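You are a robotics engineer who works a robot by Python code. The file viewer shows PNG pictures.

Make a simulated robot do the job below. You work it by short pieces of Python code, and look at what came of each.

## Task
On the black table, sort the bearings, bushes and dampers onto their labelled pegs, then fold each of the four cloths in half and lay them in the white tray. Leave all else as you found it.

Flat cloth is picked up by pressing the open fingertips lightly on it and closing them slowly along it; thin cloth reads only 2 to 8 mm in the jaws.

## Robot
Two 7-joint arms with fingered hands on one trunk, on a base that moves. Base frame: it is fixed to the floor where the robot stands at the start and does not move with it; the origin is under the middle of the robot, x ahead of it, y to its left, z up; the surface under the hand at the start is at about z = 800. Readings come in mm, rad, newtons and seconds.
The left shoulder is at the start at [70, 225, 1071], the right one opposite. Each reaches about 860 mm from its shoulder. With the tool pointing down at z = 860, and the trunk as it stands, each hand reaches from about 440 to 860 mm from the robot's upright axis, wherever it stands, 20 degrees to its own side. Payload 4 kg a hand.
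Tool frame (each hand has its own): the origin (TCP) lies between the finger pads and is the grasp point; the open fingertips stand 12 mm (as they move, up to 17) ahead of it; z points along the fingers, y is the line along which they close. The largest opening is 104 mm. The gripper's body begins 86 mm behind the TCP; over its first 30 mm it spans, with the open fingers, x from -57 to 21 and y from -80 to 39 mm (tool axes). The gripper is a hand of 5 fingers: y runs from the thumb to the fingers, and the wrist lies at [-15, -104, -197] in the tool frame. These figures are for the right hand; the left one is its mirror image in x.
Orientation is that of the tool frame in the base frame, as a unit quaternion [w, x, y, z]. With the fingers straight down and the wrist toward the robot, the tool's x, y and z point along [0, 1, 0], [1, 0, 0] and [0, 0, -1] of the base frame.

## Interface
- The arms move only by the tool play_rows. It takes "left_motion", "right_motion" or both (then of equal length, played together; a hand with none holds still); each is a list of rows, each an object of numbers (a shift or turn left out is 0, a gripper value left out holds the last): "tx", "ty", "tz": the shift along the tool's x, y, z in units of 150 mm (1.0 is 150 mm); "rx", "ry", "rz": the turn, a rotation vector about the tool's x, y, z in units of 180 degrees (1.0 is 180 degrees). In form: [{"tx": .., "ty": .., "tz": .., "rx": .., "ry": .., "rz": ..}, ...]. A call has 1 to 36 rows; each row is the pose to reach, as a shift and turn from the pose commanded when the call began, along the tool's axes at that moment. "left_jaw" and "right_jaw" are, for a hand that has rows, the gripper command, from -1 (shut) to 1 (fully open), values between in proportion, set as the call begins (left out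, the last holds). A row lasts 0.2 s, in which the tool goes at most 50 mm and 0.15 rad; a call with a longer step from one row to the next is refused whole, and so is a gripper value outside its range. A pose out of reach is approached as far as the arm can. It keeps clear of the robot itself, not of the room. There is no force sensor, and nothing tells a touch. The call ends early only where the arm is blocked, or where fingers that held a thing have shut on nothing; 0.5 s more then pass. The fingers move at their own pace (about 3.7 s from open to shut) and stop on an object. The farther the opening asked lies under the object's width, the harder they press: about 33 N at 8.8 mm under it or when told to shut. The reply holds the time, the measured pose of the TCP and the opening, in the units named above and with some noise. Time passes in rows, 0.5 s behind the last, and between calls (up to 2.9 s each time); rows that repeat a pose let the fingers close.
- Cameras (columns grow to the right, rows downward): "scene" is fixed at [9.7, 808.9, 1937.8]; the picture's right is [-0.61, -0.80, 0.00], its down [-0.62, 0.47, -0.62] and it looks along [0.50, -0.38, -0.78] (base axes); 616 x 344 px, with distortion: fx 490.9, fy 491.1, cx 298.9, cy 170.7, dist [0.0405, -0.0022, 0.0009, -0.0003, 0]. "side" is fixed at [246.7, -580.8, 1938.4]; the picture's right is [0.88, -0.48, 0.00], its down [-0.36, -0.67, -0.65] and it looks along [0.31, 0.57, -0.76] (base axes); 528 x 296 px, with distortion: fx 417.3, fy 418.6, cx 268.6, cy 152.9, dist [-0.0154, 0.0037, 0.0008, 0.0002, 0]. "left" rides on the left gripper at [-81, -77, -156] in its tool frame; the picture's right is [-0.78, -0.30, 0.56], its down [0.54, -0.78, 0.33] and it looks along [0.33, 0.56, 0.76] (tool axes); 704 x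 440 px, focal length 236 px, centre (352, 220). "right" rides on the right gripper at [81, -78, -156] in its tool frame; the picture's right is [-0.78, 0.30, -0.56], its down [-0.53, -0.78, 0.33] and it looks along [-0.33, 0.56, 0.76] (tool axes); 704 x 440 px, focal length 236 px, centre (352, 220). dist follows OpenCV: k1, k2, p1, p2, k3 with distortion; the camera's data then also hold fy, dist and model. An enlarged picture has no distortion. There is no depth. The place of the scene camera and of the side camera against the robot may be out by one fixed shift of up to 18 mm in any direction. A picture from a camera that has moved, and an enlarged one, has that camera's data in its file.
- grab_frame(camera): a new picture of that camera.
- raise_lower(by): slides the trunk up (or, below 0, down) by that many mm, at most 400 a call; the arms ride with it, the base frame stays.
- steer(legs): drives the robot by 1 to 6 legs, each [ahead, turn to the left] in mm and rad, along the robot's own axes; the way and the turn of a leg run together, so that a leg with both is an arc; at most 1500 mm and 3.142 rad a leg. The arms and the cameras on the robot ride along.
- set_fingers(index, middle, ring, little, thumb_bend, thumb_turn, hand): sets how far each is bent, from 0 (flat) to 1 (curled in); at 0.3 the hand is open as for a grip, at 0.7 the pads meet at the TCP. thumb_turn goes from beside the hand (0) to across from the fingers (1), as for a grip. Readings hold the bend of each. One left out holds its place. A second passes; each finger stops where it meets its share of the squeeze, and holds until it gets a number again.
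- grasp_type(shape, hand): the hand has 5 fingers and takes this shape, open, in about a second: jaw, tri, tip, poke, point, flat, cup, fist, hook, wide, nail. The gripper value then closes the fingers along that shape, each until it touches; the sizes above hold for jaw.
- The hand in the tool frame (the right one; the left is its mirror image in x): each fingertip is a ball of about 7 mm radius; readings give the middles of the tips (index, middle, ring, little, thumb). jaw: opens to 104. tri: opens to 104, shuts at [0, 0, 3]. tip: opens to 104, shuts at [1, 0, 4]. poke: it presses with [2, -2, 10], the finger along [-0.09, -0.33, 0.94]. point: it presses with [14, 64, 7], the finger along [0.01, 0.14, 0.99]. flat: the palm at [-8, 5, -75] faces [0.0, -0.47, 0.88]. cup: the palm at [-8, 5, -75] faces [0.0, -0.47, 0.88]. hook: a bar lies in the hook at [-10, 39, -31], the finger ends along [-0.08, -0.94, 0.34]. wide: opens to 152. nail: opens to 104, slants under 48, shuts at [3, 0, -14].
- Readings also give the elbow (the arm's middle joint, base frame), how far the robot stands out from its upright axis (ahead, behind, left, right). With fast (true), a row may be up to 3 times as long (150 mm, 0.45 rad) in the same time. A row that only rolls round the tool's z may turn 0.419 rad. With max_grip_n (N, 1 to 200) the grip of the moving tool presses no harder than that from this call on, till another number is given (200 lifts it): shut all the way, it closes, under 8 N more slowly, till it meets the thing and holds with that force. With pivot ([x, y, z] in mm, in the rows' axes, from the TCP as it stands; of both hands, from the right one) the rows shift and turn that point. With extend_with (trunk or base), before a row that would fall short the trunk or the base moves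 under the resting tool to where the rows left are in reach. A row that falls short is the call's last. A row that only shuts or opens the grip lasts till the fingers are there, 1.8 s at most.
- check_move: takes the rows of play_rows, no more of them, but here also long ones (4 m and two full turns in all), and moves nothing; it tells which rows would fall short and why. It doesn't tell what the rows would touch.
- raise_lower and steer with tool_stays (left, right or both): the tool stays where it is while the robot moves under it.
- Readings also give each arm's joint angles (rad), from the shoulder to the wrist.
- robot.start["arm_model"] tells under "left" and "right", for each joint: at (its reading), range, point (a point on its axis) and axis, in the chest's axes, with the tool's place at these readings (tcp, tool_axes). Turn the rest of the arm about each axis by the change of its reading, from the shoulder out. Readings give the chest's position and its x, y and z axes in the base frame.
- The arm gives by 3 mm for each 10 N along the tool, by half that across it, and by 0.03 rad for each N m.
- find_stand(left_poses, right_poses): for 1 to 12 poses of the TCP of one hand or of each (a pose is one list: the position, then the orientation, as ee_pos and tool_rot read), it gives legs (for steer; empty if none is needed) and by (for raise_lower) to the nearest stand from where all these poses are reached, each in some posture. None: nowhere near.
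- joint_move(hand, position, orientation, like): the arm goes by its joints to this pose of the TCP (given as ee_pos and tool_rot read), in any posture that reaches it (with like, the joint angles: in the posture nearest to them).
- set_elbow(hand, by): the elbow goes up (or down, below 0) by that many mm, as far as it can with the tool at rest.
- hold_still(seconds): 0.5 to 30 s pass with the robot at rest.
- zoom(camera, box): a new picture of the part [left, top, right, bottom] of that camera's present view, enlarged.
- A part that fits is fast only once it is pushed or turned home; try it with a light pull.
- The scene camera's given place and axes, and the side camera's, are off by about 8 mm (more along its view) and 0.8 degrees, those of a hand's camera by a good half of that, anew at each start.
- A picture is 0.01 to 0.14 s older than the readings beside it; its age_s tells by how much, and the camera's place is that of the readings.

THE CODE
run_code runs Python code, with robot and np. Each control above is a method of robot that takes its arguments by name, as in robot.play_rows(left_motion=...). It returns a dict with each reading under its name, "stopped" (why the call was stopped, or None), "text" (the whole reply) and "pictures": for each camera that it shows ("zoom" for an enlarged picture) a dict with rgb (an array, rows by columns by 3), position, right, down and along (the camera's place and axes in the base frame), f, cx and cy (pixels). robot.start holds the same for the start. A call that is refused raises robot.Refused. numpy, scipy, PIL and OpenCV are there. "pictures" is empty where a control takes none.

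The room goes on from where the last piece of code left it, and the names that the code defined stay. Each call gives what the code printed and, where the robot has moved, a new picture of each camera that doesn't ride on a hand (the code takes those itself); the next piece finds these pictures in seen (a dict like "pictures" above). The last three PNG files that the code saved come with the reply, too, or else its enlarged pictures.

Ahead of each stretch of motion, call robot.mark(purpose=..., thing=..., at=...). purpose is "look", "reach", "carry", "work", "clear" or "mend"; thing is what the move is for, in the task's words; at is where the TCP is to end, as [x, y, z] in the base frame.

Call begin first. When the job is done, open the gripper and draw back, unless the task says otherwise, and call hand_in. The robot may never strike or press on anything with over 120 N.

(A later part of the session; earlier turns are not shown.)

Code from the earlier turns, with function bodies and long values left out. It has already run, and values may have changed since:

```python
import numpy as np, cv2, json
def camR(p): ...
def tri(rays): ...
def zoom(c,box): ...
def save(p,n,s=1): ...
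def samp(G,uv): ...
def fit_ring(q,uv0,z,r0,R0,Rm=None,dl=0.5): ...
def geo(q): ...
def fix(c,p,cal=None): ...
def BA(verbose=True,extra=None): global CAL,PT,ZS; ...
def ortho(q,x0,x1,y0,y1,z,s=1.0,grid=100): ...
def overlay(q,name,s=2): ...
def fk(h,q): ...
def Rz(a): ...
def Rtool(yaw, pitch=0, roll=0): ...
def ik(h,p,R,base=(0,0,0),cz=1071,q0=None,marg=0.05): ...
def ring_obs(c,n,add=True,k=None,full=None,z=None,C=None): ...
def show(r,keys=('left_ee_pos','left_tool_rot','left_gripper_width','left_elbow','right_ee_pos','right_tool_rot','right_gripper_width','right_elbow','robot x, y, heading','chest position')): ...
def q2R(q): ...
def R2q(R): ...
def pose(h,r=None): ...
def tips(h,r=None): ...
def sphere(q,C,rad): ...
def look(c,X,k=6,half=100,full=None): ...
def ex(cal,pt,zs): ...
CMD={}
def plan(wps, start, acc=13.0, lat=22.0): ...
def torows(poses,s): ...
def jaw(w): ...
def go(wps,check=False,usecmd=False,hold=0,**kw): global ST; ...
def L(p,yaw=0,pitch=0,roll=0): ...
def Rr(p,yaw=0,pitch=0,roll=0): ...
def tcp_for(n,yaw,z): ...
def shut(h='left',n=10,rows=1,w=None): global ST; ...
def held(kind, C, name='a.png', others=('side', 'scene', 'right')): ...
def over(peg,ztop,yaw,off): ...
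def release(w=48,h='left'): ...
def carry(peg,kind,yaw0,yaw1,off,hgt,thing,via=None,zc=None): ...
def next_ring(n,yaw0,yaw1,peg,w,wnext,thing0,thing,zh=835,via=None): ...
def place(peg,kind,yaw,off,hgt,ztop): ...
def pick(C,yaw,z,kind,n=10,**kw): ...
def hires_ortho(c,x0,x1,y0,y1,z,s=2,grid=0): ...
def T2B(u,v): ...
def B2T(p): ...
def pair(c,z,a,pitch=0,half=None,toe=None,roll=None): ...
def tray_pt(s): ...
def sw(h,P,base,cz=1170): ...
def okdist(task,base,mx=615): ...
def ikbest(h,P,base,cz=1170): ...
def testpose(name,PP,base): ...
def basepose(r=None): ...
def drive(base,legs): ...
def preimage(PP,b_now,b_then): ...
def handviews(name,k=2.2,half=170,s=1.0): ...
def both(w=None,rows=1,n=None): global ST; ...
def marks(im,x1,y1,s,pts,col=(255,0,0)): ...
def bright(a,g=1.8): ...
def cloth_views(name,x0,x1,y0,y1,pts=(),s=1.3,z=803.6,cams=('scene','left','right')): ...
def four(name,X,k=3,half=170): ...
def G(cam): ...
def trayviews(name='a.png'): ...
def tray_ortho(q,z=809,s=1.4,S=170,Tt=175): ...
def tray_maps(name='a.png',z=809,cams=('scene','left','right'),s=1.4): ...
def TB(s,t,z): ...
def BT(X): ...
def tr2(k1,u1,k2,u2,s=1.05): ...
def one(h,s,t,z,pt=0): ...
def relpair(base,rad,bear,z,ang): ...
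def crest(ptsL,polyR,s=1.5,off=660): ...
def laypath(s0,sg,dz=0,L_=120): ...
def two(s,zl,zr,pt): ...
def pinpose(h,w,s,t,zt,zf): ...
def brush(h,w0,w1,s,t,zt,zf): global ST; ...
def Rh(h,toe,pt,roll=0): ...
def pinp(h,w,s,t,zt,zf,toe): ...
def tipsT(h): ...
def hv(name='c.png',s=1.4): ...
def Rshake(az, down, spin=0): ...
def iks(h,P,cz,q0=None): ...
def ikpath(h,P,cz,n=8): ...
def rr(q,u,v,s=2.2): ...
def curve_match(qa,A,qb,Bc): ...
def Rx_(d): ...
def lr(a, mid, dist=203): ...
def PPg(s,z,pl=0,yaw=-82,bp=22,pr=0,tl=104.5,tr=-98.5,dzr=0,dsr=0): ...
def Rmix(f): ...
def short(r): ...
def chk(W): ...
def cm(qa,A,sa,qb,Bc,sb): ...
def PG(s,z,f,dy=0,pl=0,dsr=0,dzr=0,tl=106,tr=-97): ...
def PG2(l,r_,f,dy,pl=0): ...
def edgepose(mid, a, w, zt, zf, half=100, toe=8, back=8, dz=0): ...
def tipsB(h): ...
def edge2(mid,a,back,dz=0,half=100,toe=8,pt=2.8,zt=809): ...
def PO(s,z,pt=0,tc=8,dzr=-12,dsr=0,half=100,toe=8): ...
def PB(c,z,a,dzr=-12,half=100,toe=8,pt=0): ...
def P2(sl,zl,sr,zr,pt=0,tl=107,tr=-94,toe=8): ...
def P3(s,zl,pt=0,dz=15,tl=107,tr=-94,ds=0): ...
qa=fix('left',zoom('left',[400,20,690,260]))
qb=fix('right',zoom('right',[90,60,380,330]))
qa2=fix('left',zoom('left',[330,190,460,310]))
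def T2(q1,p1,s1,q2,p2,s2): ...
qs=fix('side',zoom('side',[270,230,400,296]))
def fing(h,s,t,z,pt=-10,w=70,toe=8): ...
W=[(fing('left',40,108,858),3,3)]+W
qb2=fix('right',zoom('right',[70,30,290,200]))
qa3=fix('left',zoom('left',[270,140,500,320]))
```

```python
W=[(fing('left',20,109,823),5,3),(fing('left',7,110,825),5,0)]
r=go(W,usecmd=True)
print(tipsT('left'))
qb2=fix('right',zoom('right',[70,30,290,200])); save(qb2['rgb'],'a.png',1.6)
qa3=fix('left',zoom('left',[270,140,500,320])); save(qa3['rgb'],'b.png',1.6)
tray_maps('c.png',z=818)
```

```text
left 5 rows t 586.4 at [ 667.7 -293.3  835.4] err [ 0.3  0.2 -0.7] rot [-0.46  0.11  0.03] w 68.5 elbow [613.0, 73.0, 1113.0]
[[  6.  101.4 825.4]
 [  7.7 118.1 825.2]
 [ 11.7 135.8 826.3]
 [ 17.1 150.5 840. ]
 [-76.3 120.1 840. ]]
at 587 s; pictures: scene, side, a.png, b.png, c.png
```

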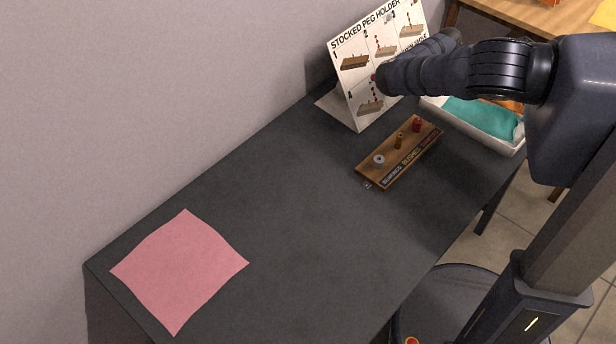

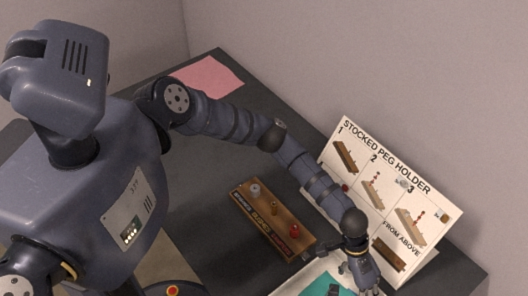

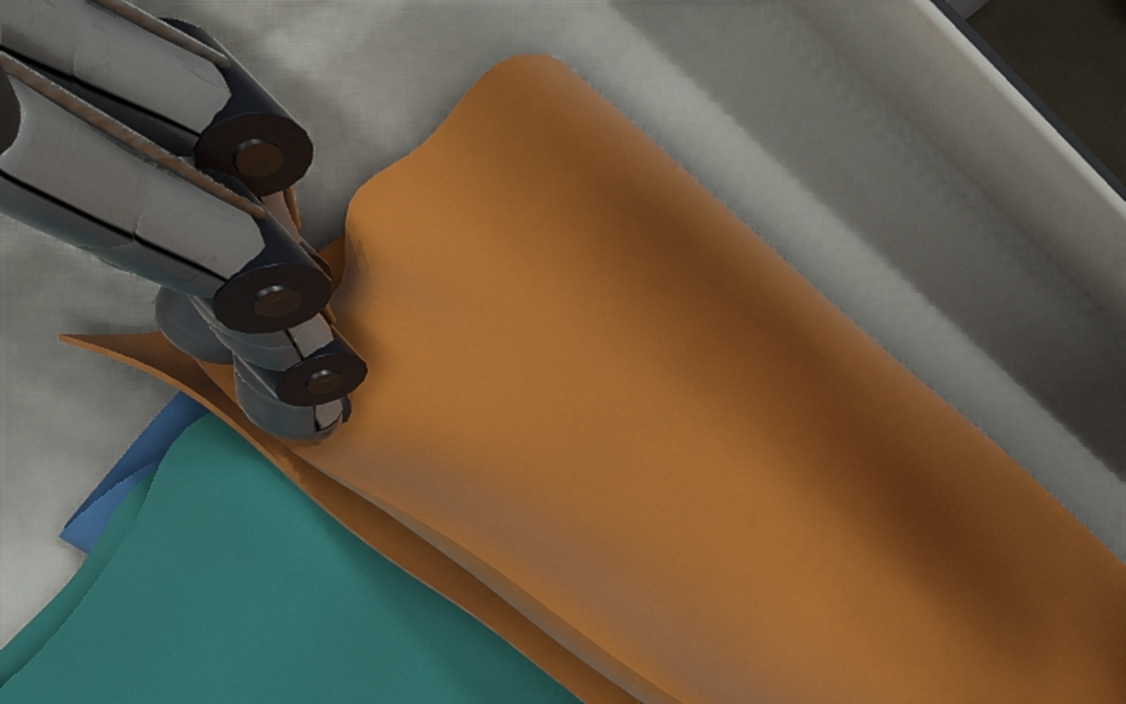

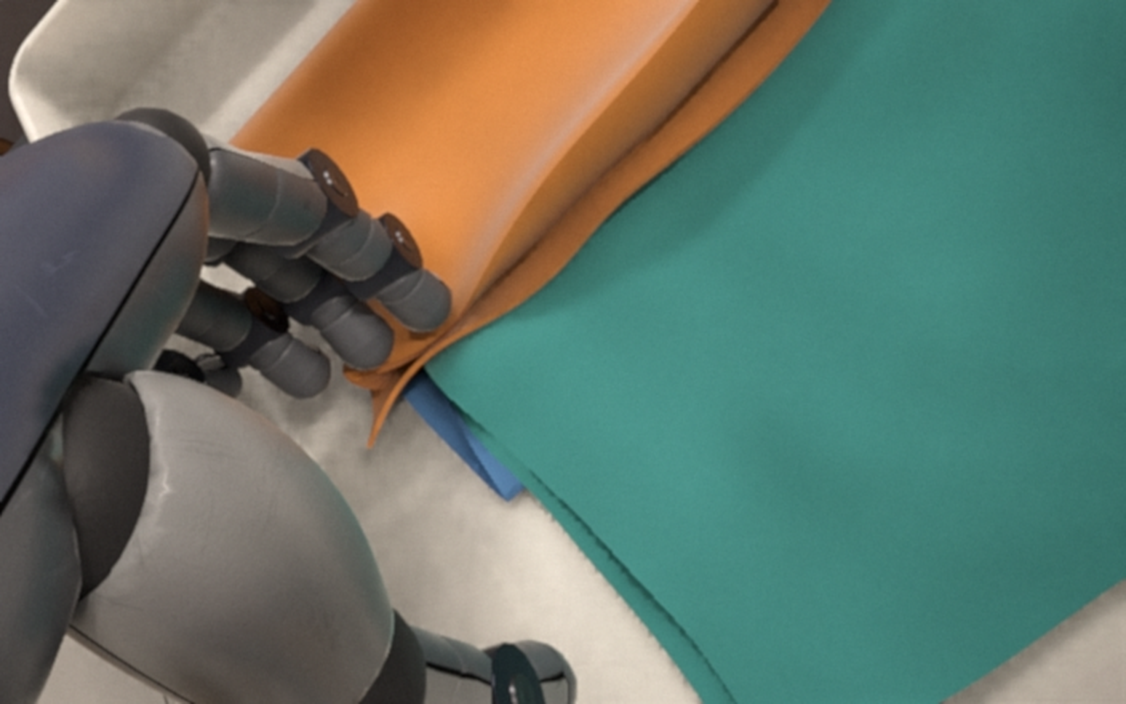

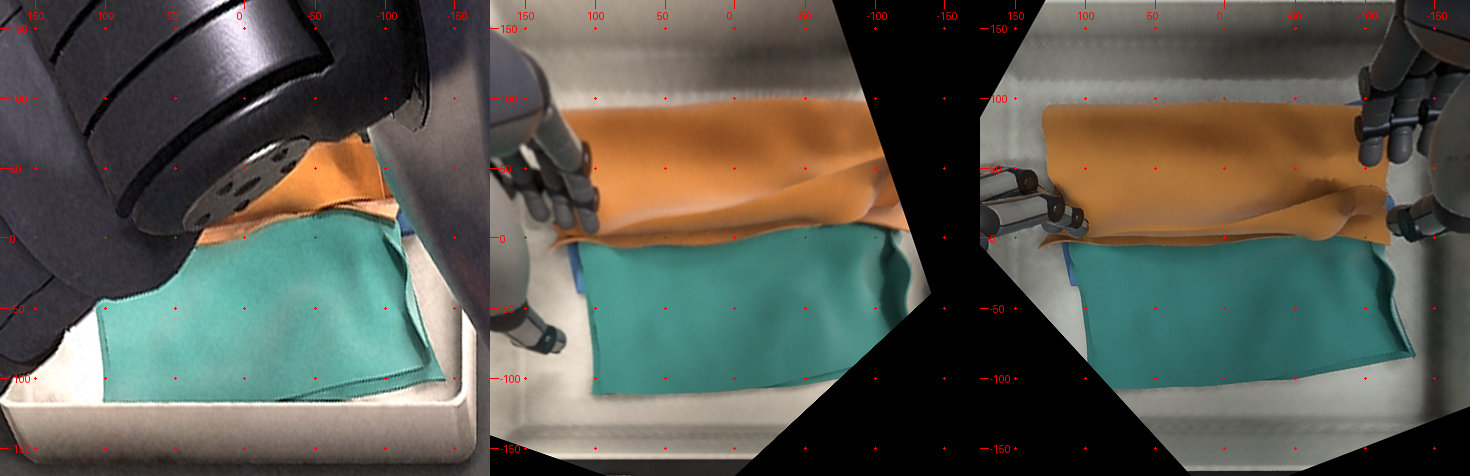

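```python
robot.mark(purpose='mend',thing='orange cloth',at=fing('right',10,-66,875)['right'][0].tolist())
Lup={'left':(TB(-10,140,930),Rh('left',14,0))}
W=[({**fing('left',9,110,850),'right':(CMD['right'][0]+[0,0,6],CMD['right'][1])},12,10),({**Lup,**fing('right',12,-68,878)},14,0)]
print(chk(W))
r=go(W,usecmd=True,right_jaw=jaw(70))
print(tipsT('right'))
qa=fix('left',zoom('left',[370,40,660,310])); save(qa['rgb'],'a.png',2)
qb=fix('right',zoom('right',[0,30,400,330])); save(qb['rgb'],'b.png',2)
qs=fix('scene',zoom('scene',[430,70,540,150])); save(qs['rgb'],'c.png',2)
```

```text
(9, 'every row is in reach')
left 9 rows t 588.8 at [ 698.  -311.3  929.3] err [ 0.1  0.6 -0.7] rot [-0.23 -0.11  0.16] w 68.5 elbow [633.0, 91.0, 1140.0]
right 9 rows t 588.8 at [ 486.3 -332.   889.8] err [-0.3 -0.3  0.7] rot [-0.25  0.   -0.27] w 70.4 elbow [212.0, -454.0, 1195.0]
[[  11.8  -60.4  878. ]
 [  13.8  -76.8  878.5]
 [  17.9  -94.4  881.6]
 [  18.1 -108.   894.4]
 [ -71.3  -77.4  893.8]]
at 589 s; pictures: scene, side, a.png, b.png, c.png
```

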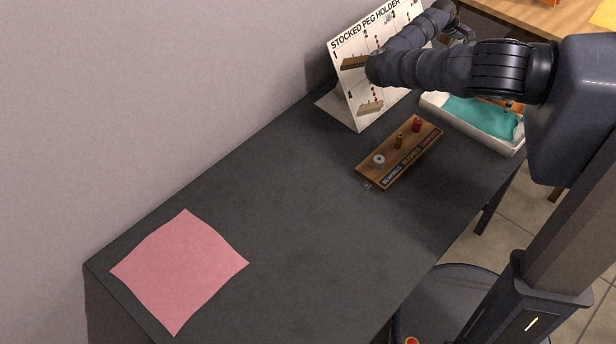

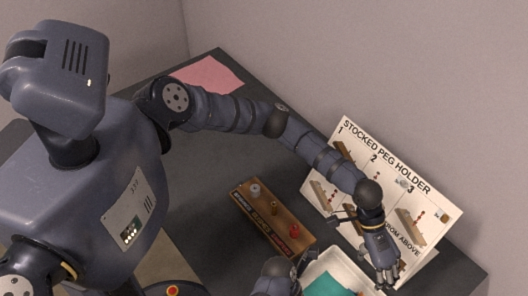

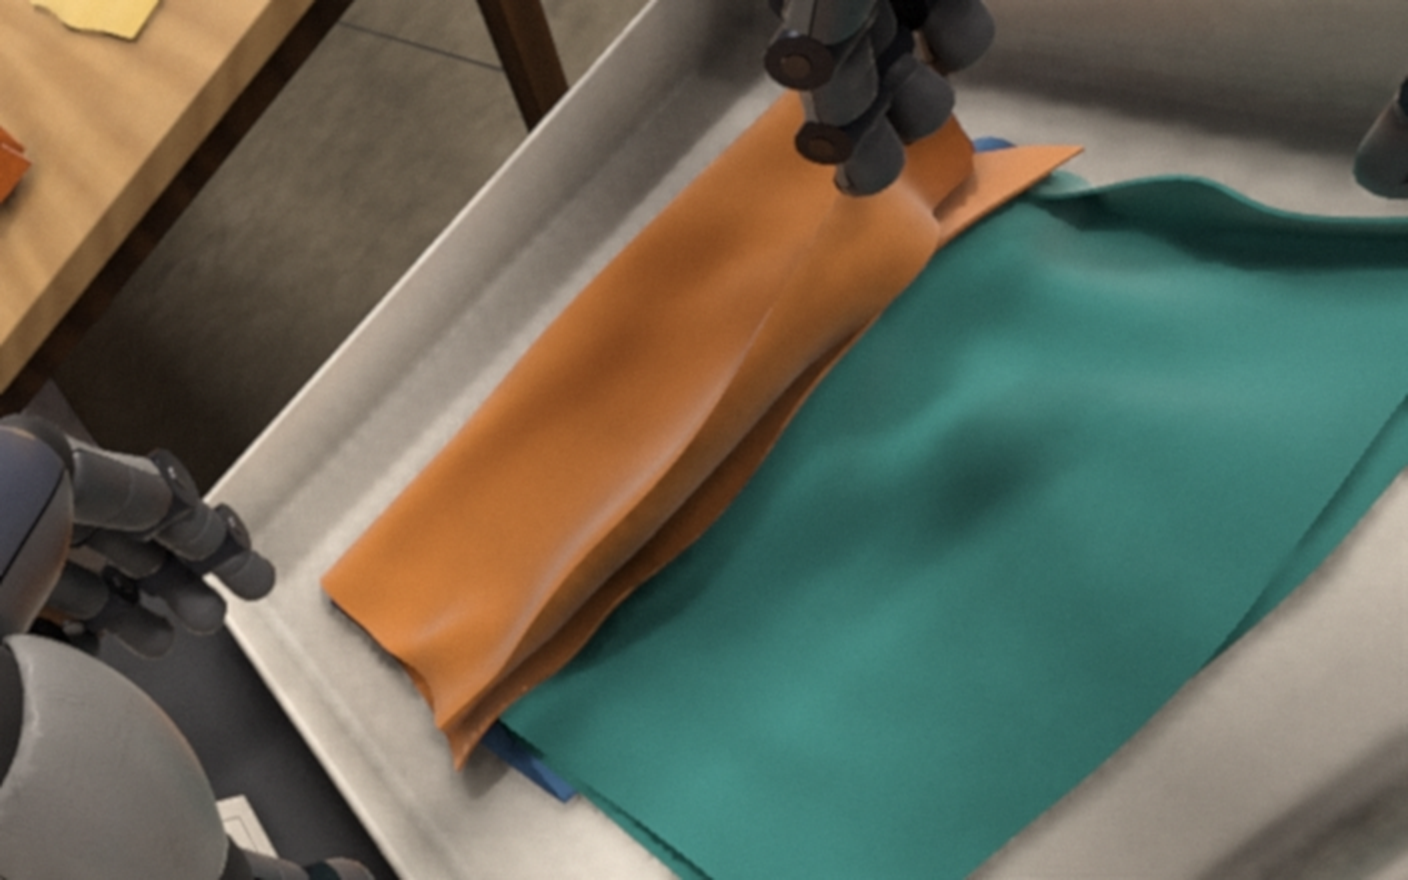

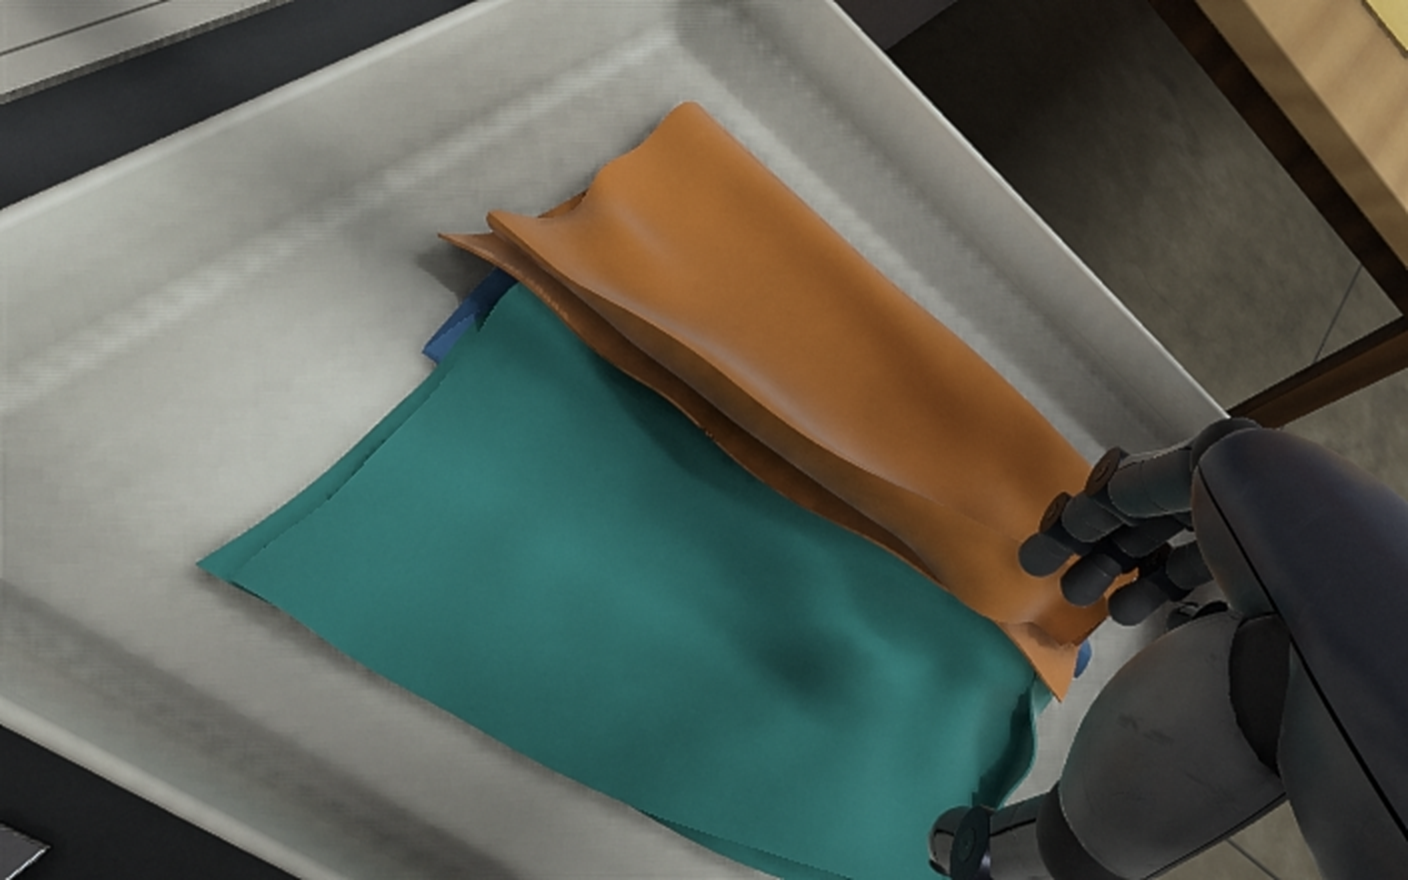

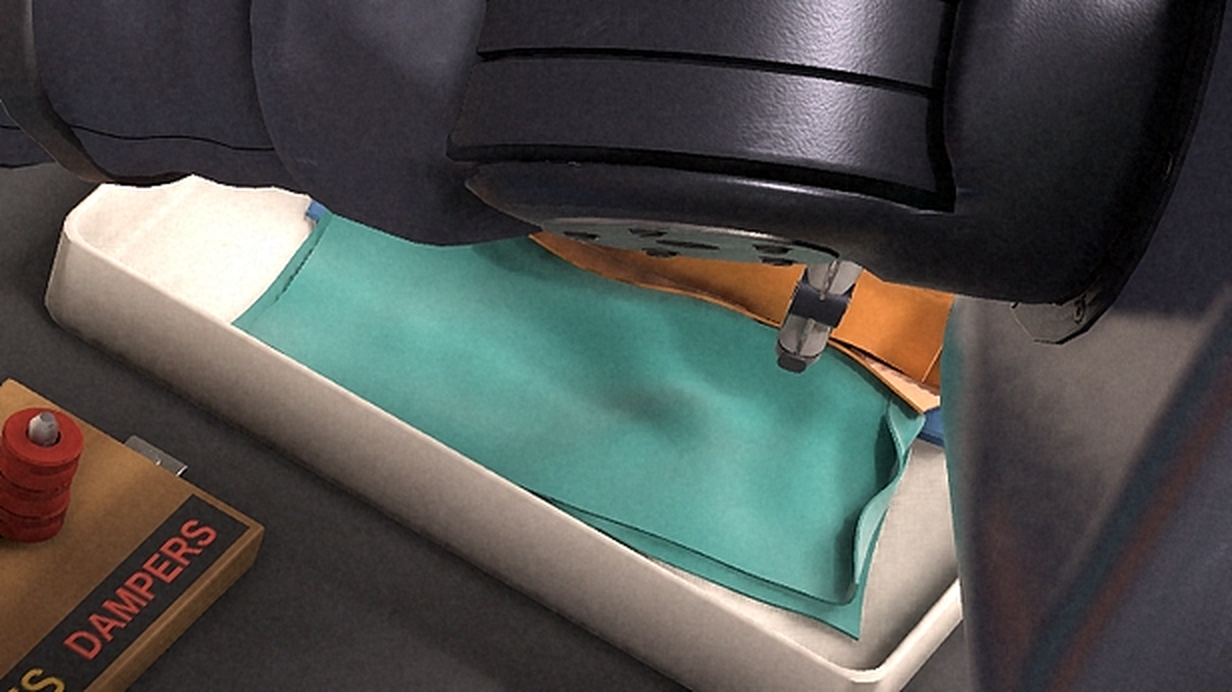

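```python
W=[(fing('right',12,-68,860),7,4),(fing('right',3,-68,845),5,0)]
r=go(W,usecmd=True)
print(tipsT('right'))
qa=fix('left',zoom('left',[470,40,640,190])); save(qa['rgb'],'a.png',1.6)
qb=fix('right',zoom('right',[180,130,380,300])); save(qb['rgb'],'b.png',1.6)
qs=fix('scene',zoom('scene',[460,85,535,135])); save(qs['rgb'],'c.png',1.6)
```

```text
right 7 rows t 590.5 at [ 485.1 -323.1  856.3] err [ 0.1 -0.2  0.2] rot [-0.25 -0.01 -0.15] w 70.4 elbow [215.0, -442.0, 1178.0]
[[   2.8  -59.9  844.5]
 [   4.8  -76.3  845. ]
 [   9.   -93.9  848.1]
 [   9.2 -107.5  860.9]
 [ -80.3  -77.   860.3]]
at 590 s; pictures: scene, side, a.png, b.png, c.png
```

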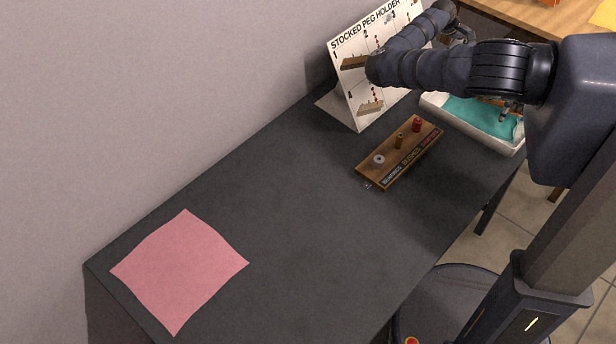

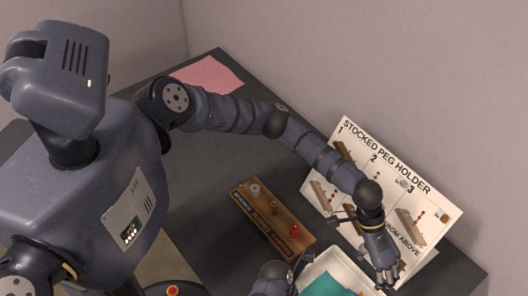

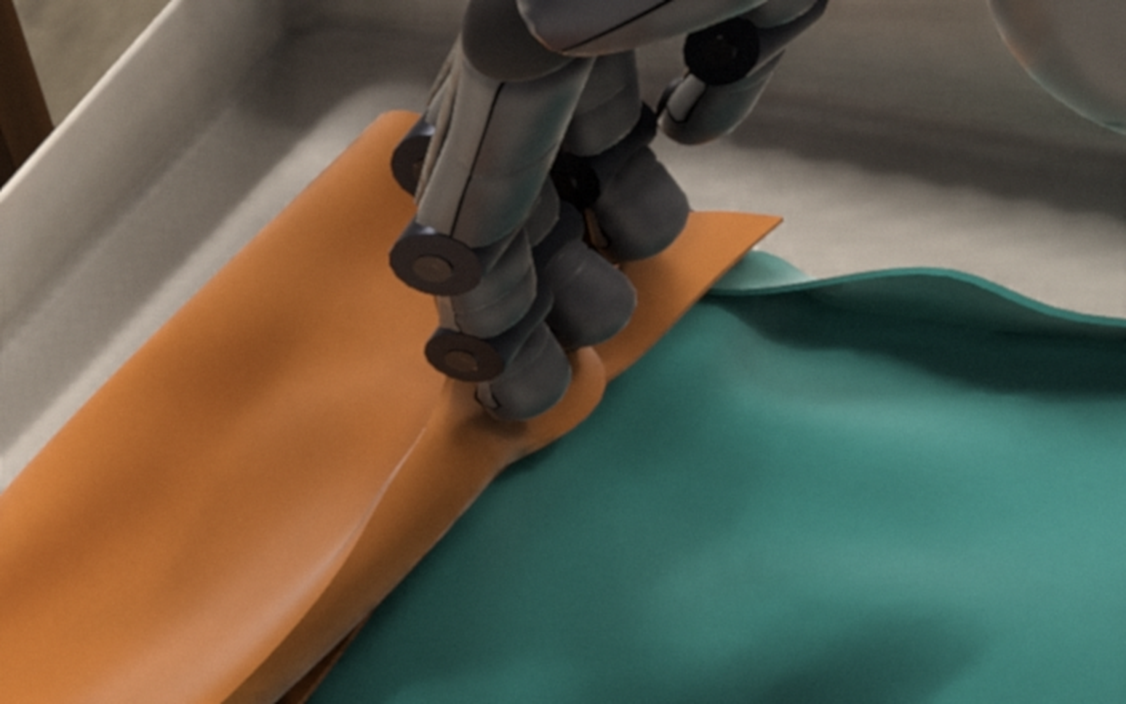

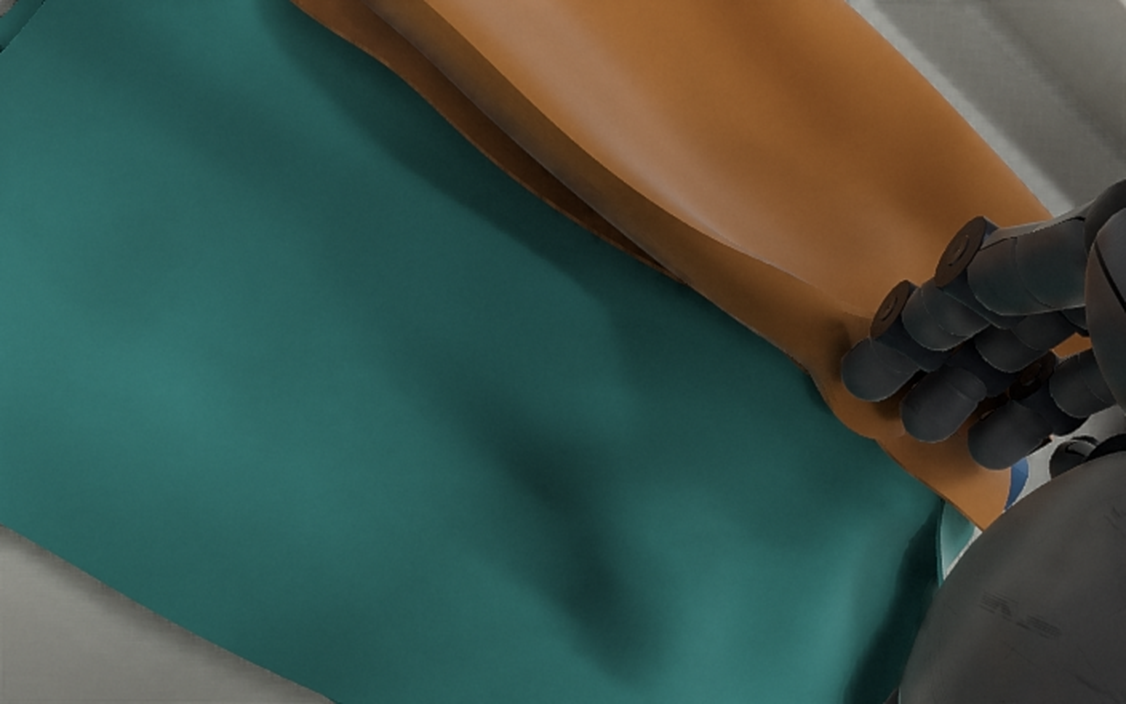

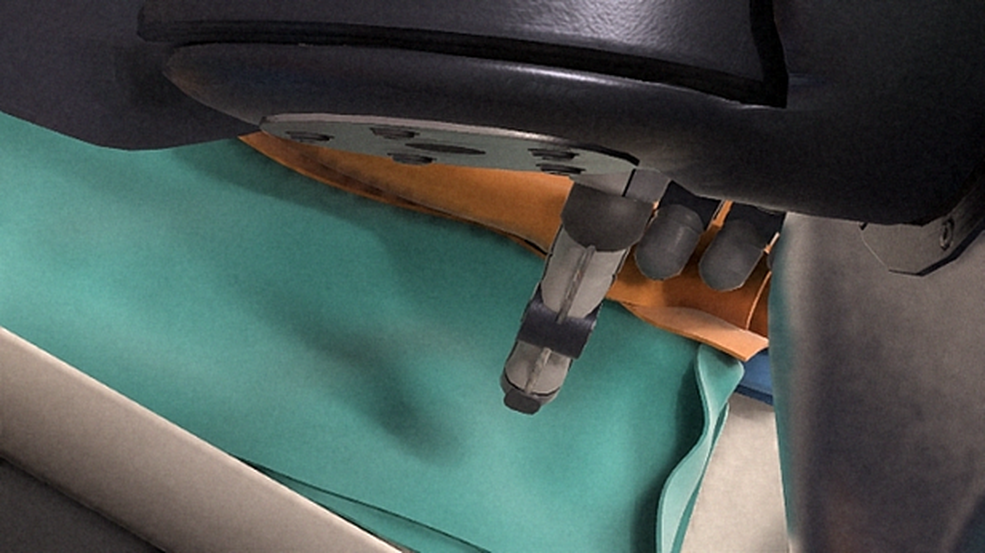

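```python
W=[(fing('right',0,-68,837),4,2),(fing('right',-11,-68,834),4,0)]
r=go(W,usecmd=True)
print(tipsT('right'))
qa=fix('left',zoom('left',[470,40,640,190])); save(qa['rgb'],'a.png',1.6)
qb=fix('right',zoom('right',[180,130,380,300])); save(qb['rgb'],'b.png',1.6)
qs=fix('scene',zoom('scene',[460,85,535,135])); save(qs['rgb'],'c.png',1.6)
```

```text
right 5 rows t 591.8 at [ 482.1 -309.5  845.6] err [-0.4 -0.4  0.5] rot [-0.25 -0.01 -0.15] w 70.4 elbow [217.0, -434.0, 1169.0]
[[ -11.1  -60.4  833.8]
 [  -9.1  -76.8  834.3]
 [  -4.9  -94.4  837.4]
 [  -4.7 -108.   850.2]
 [ -94.2  -77.5  849.6]]
at 592 s; pictures: scene, side, a.png, b.png, c.png
```

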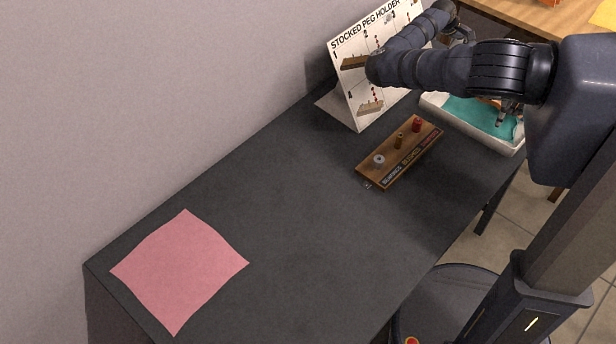

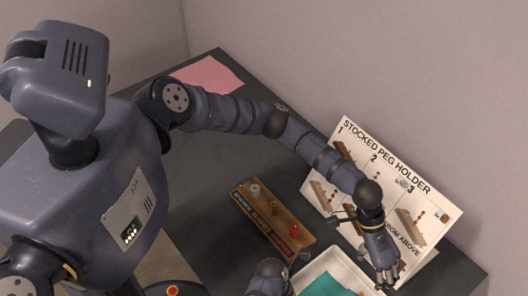

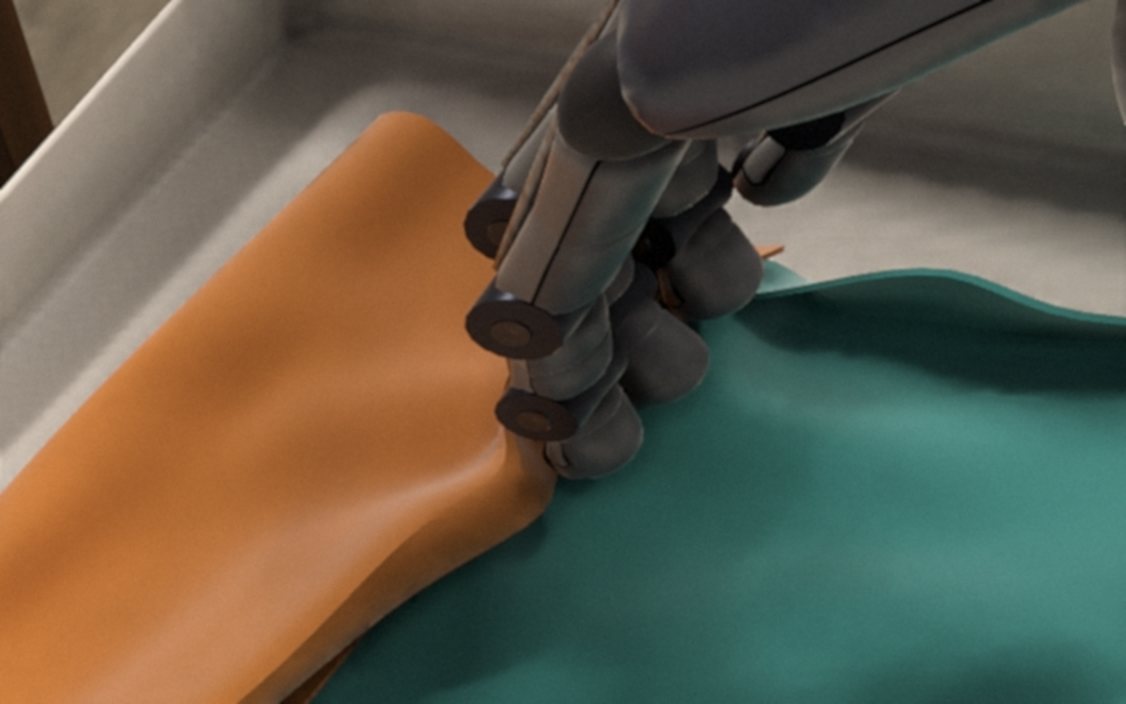

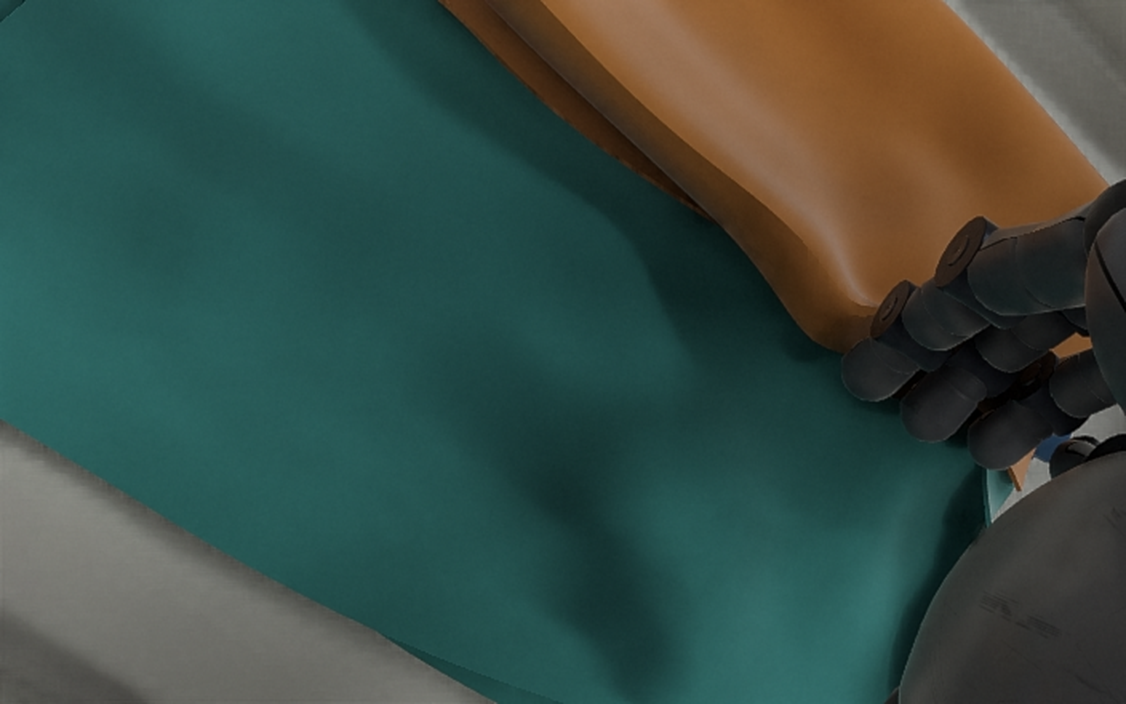

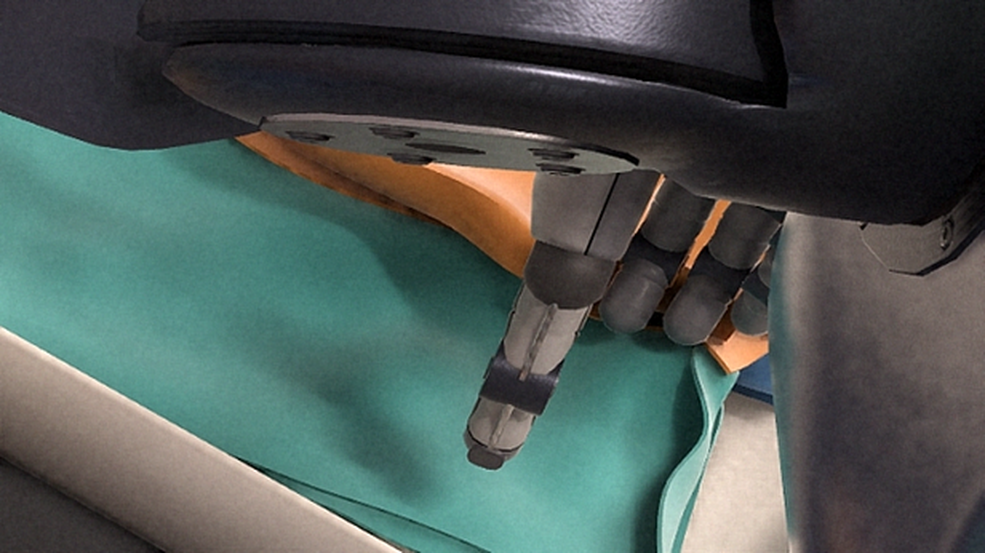

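```python
robot.mark(purpose='clear',thing='orange cloth',at=fing('right',0,-85,905)['right'][0].tolist())
W=[(fing('right',-16,-68,860),10,10),(fing('right',0,-90,905),16,0)]
r=go(W,usecmd=True)
qa=fix('left',zoom('left',[370,40,660,310])); save(qa['rgb'],'a.png',2)
qb=fix('right',zoom('right',[20,50,400,330])); save(qb['rgb'],'b.png',2)
qs=fix('scene',zoom('scene',[430,70,540,150])); save(qs['rgb'],'c.png',2)
```

```text
right 7 rows t 593.8 at [ 462.5 -324.   916.4] err [-0.3 -0.1  0.3] rot [-0.25 -0.01 -0.15] w 70.4 elbow [200.0, -468.0, 1206.0]
at 594 s; pictures: scene, side, a.png, b.png, c.png
```

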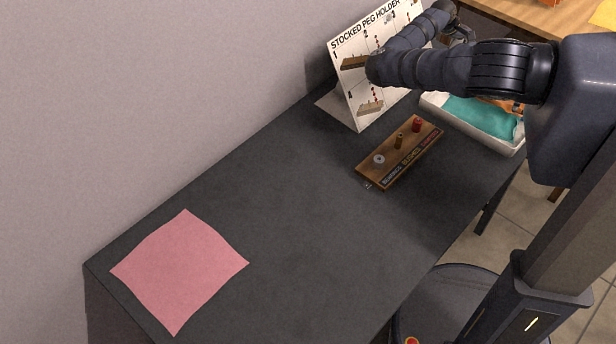

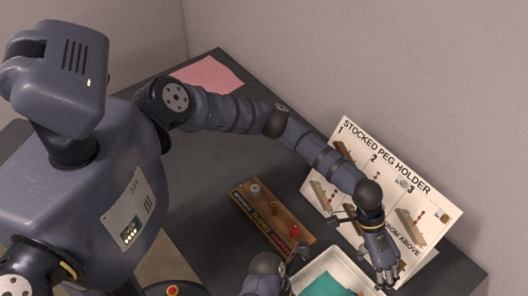

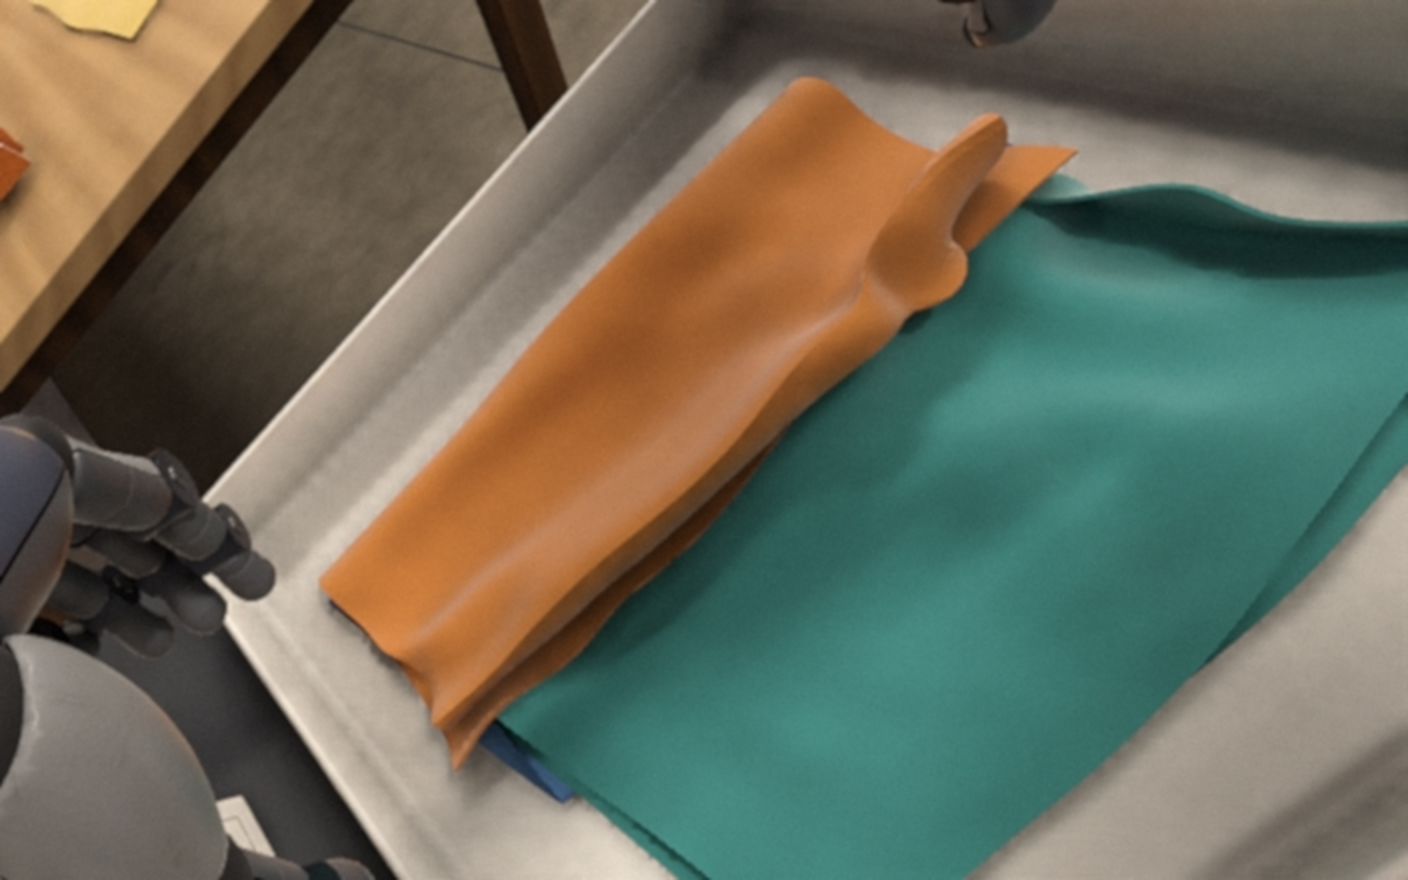

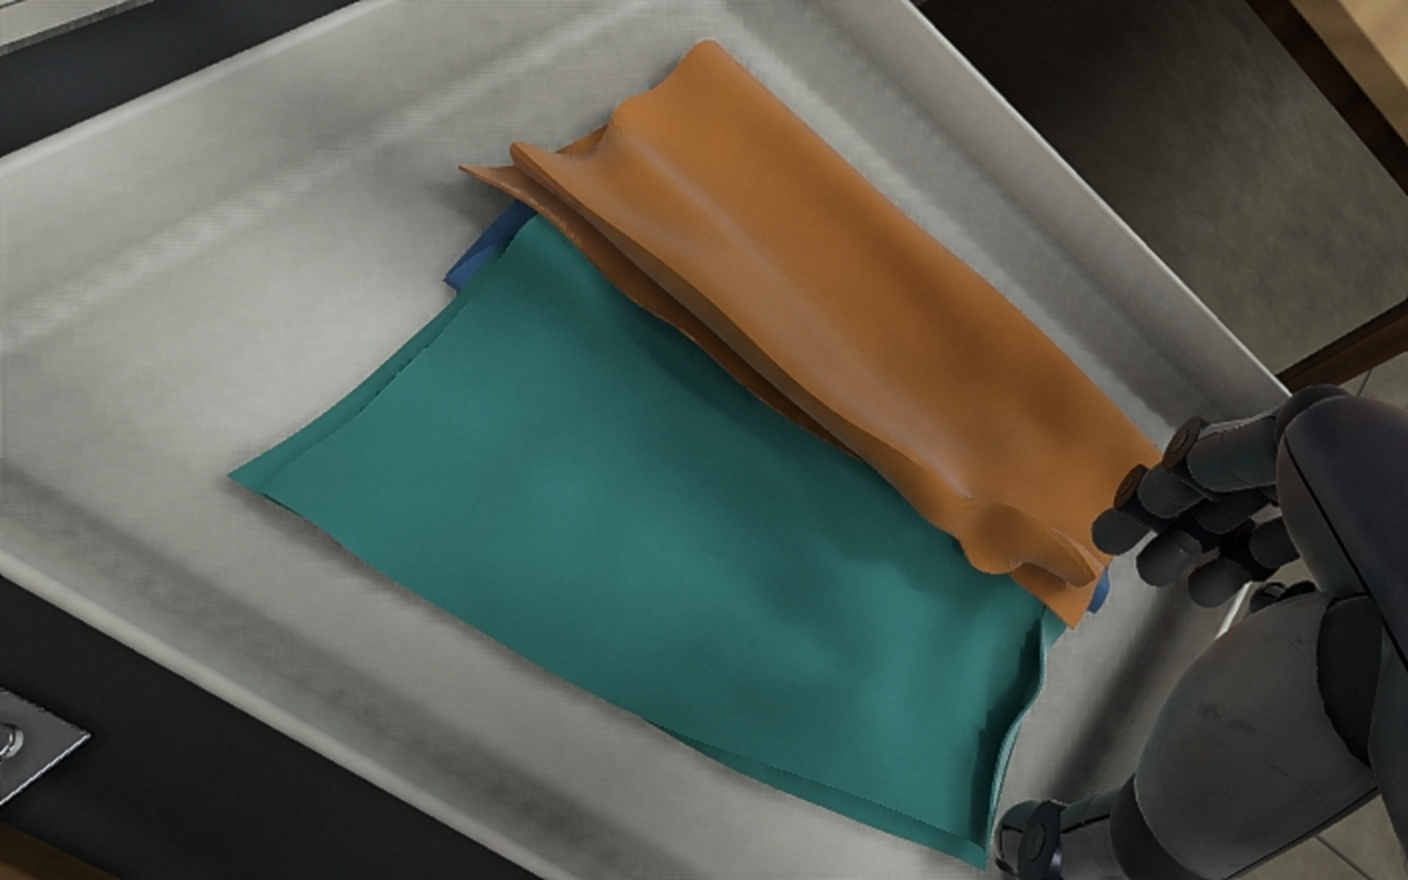

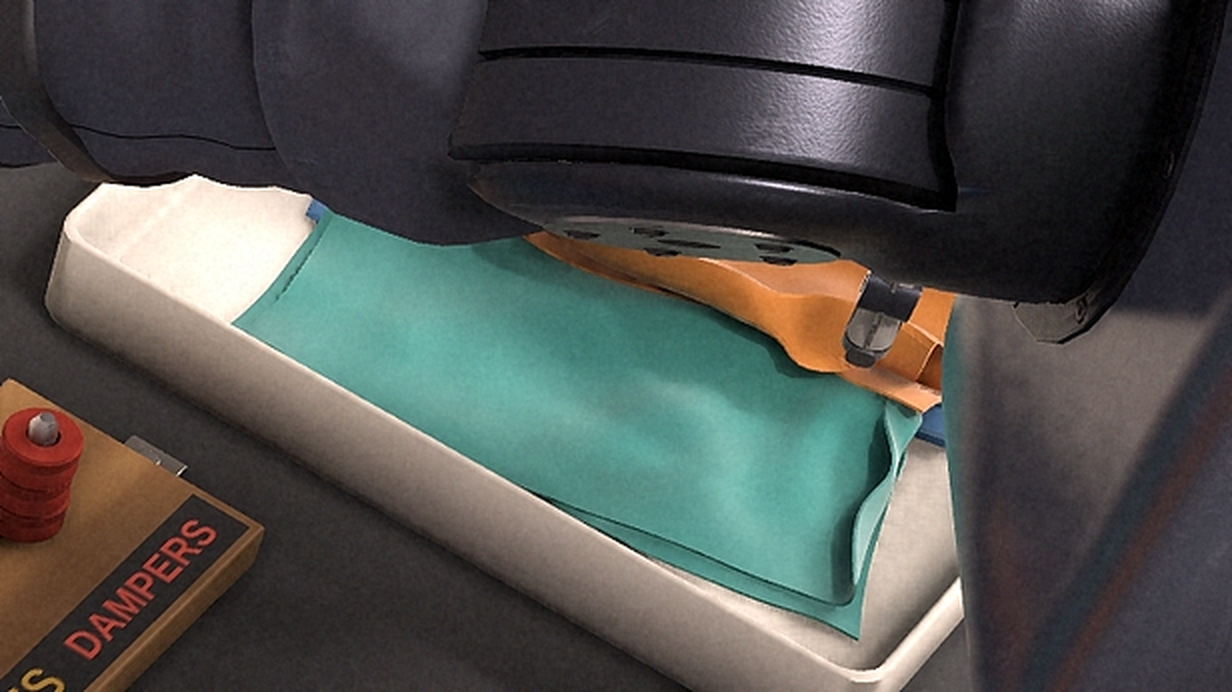

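```python
T2(qa,(995,115),2,qb,(1095,577),2); T2(qa,(1077,151),2,qb,(1074,629),2); T2(qa,(440,727),2,qb,(513,147),2); T2(qa,(457,769),2,qb,(459,166),2)
T2(qa,(322,583),2,qb,(708,40),2); T2(qa,(962,280),2,qb,(985,573),2)
T2(qa,(995,115),2,qs,(940,345),2); T2(qa,(1077,151),2,qs,(922,412),2)
tray_maps('a.png',z=822)
```

```text
(995, 115) [  10.  -101.3  853.5] 0.2
(1077, 151) [  -4.7 -111.1  835.6] 0.7
(440, 727) [  6.2 128.9 822.9] 1.0
(457, 769) [ -7.9 134.6 818.5] 0.5
(322, 583) [ 89.6 128.2 820.4] 0.9
(962, 280) [ -7.3 -72.1 829.9] 0.4
(995, 115) [  11.2 -103.   851.2] 0.2
(1077, 151) [  -5.6 -110.9  835.5] 0.2
at 594 s; pictures: a.png
```

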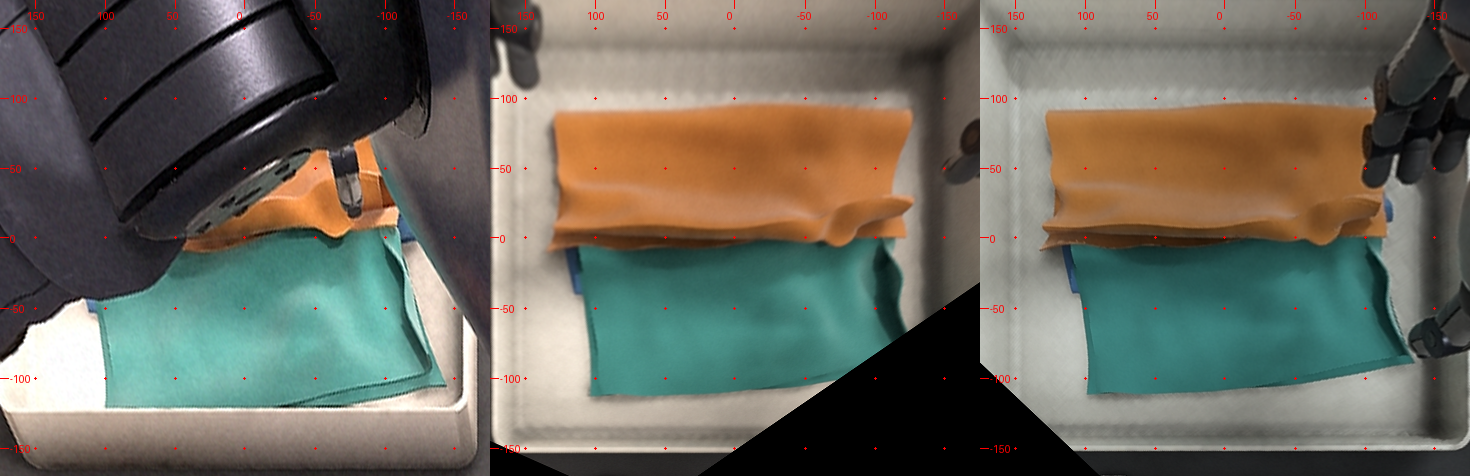

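```python
qa3=fix('left',zoom('left',[375,215,465,290])); save(bright(qa3['rgb'],1.1),'a.png',2)
qb3=fix('right',zoom('right',[120,50,240,135])); save(bright(qb3['rgb'],1.4),'b.png',2)
qb4=fix('right',zoom('right',[270,180,385,270])); save(bright(qb4['rgb'],1.4),'c.png',2)
print(BT(qa3['position']),BT(qb3['position']))
```

```text
[-105.33616931   82.53719508 1081.27476184] [-100.34138999  -26.26772985 1087.61408306]
at 594 s; pictures: a.png, b.png, c.png
```

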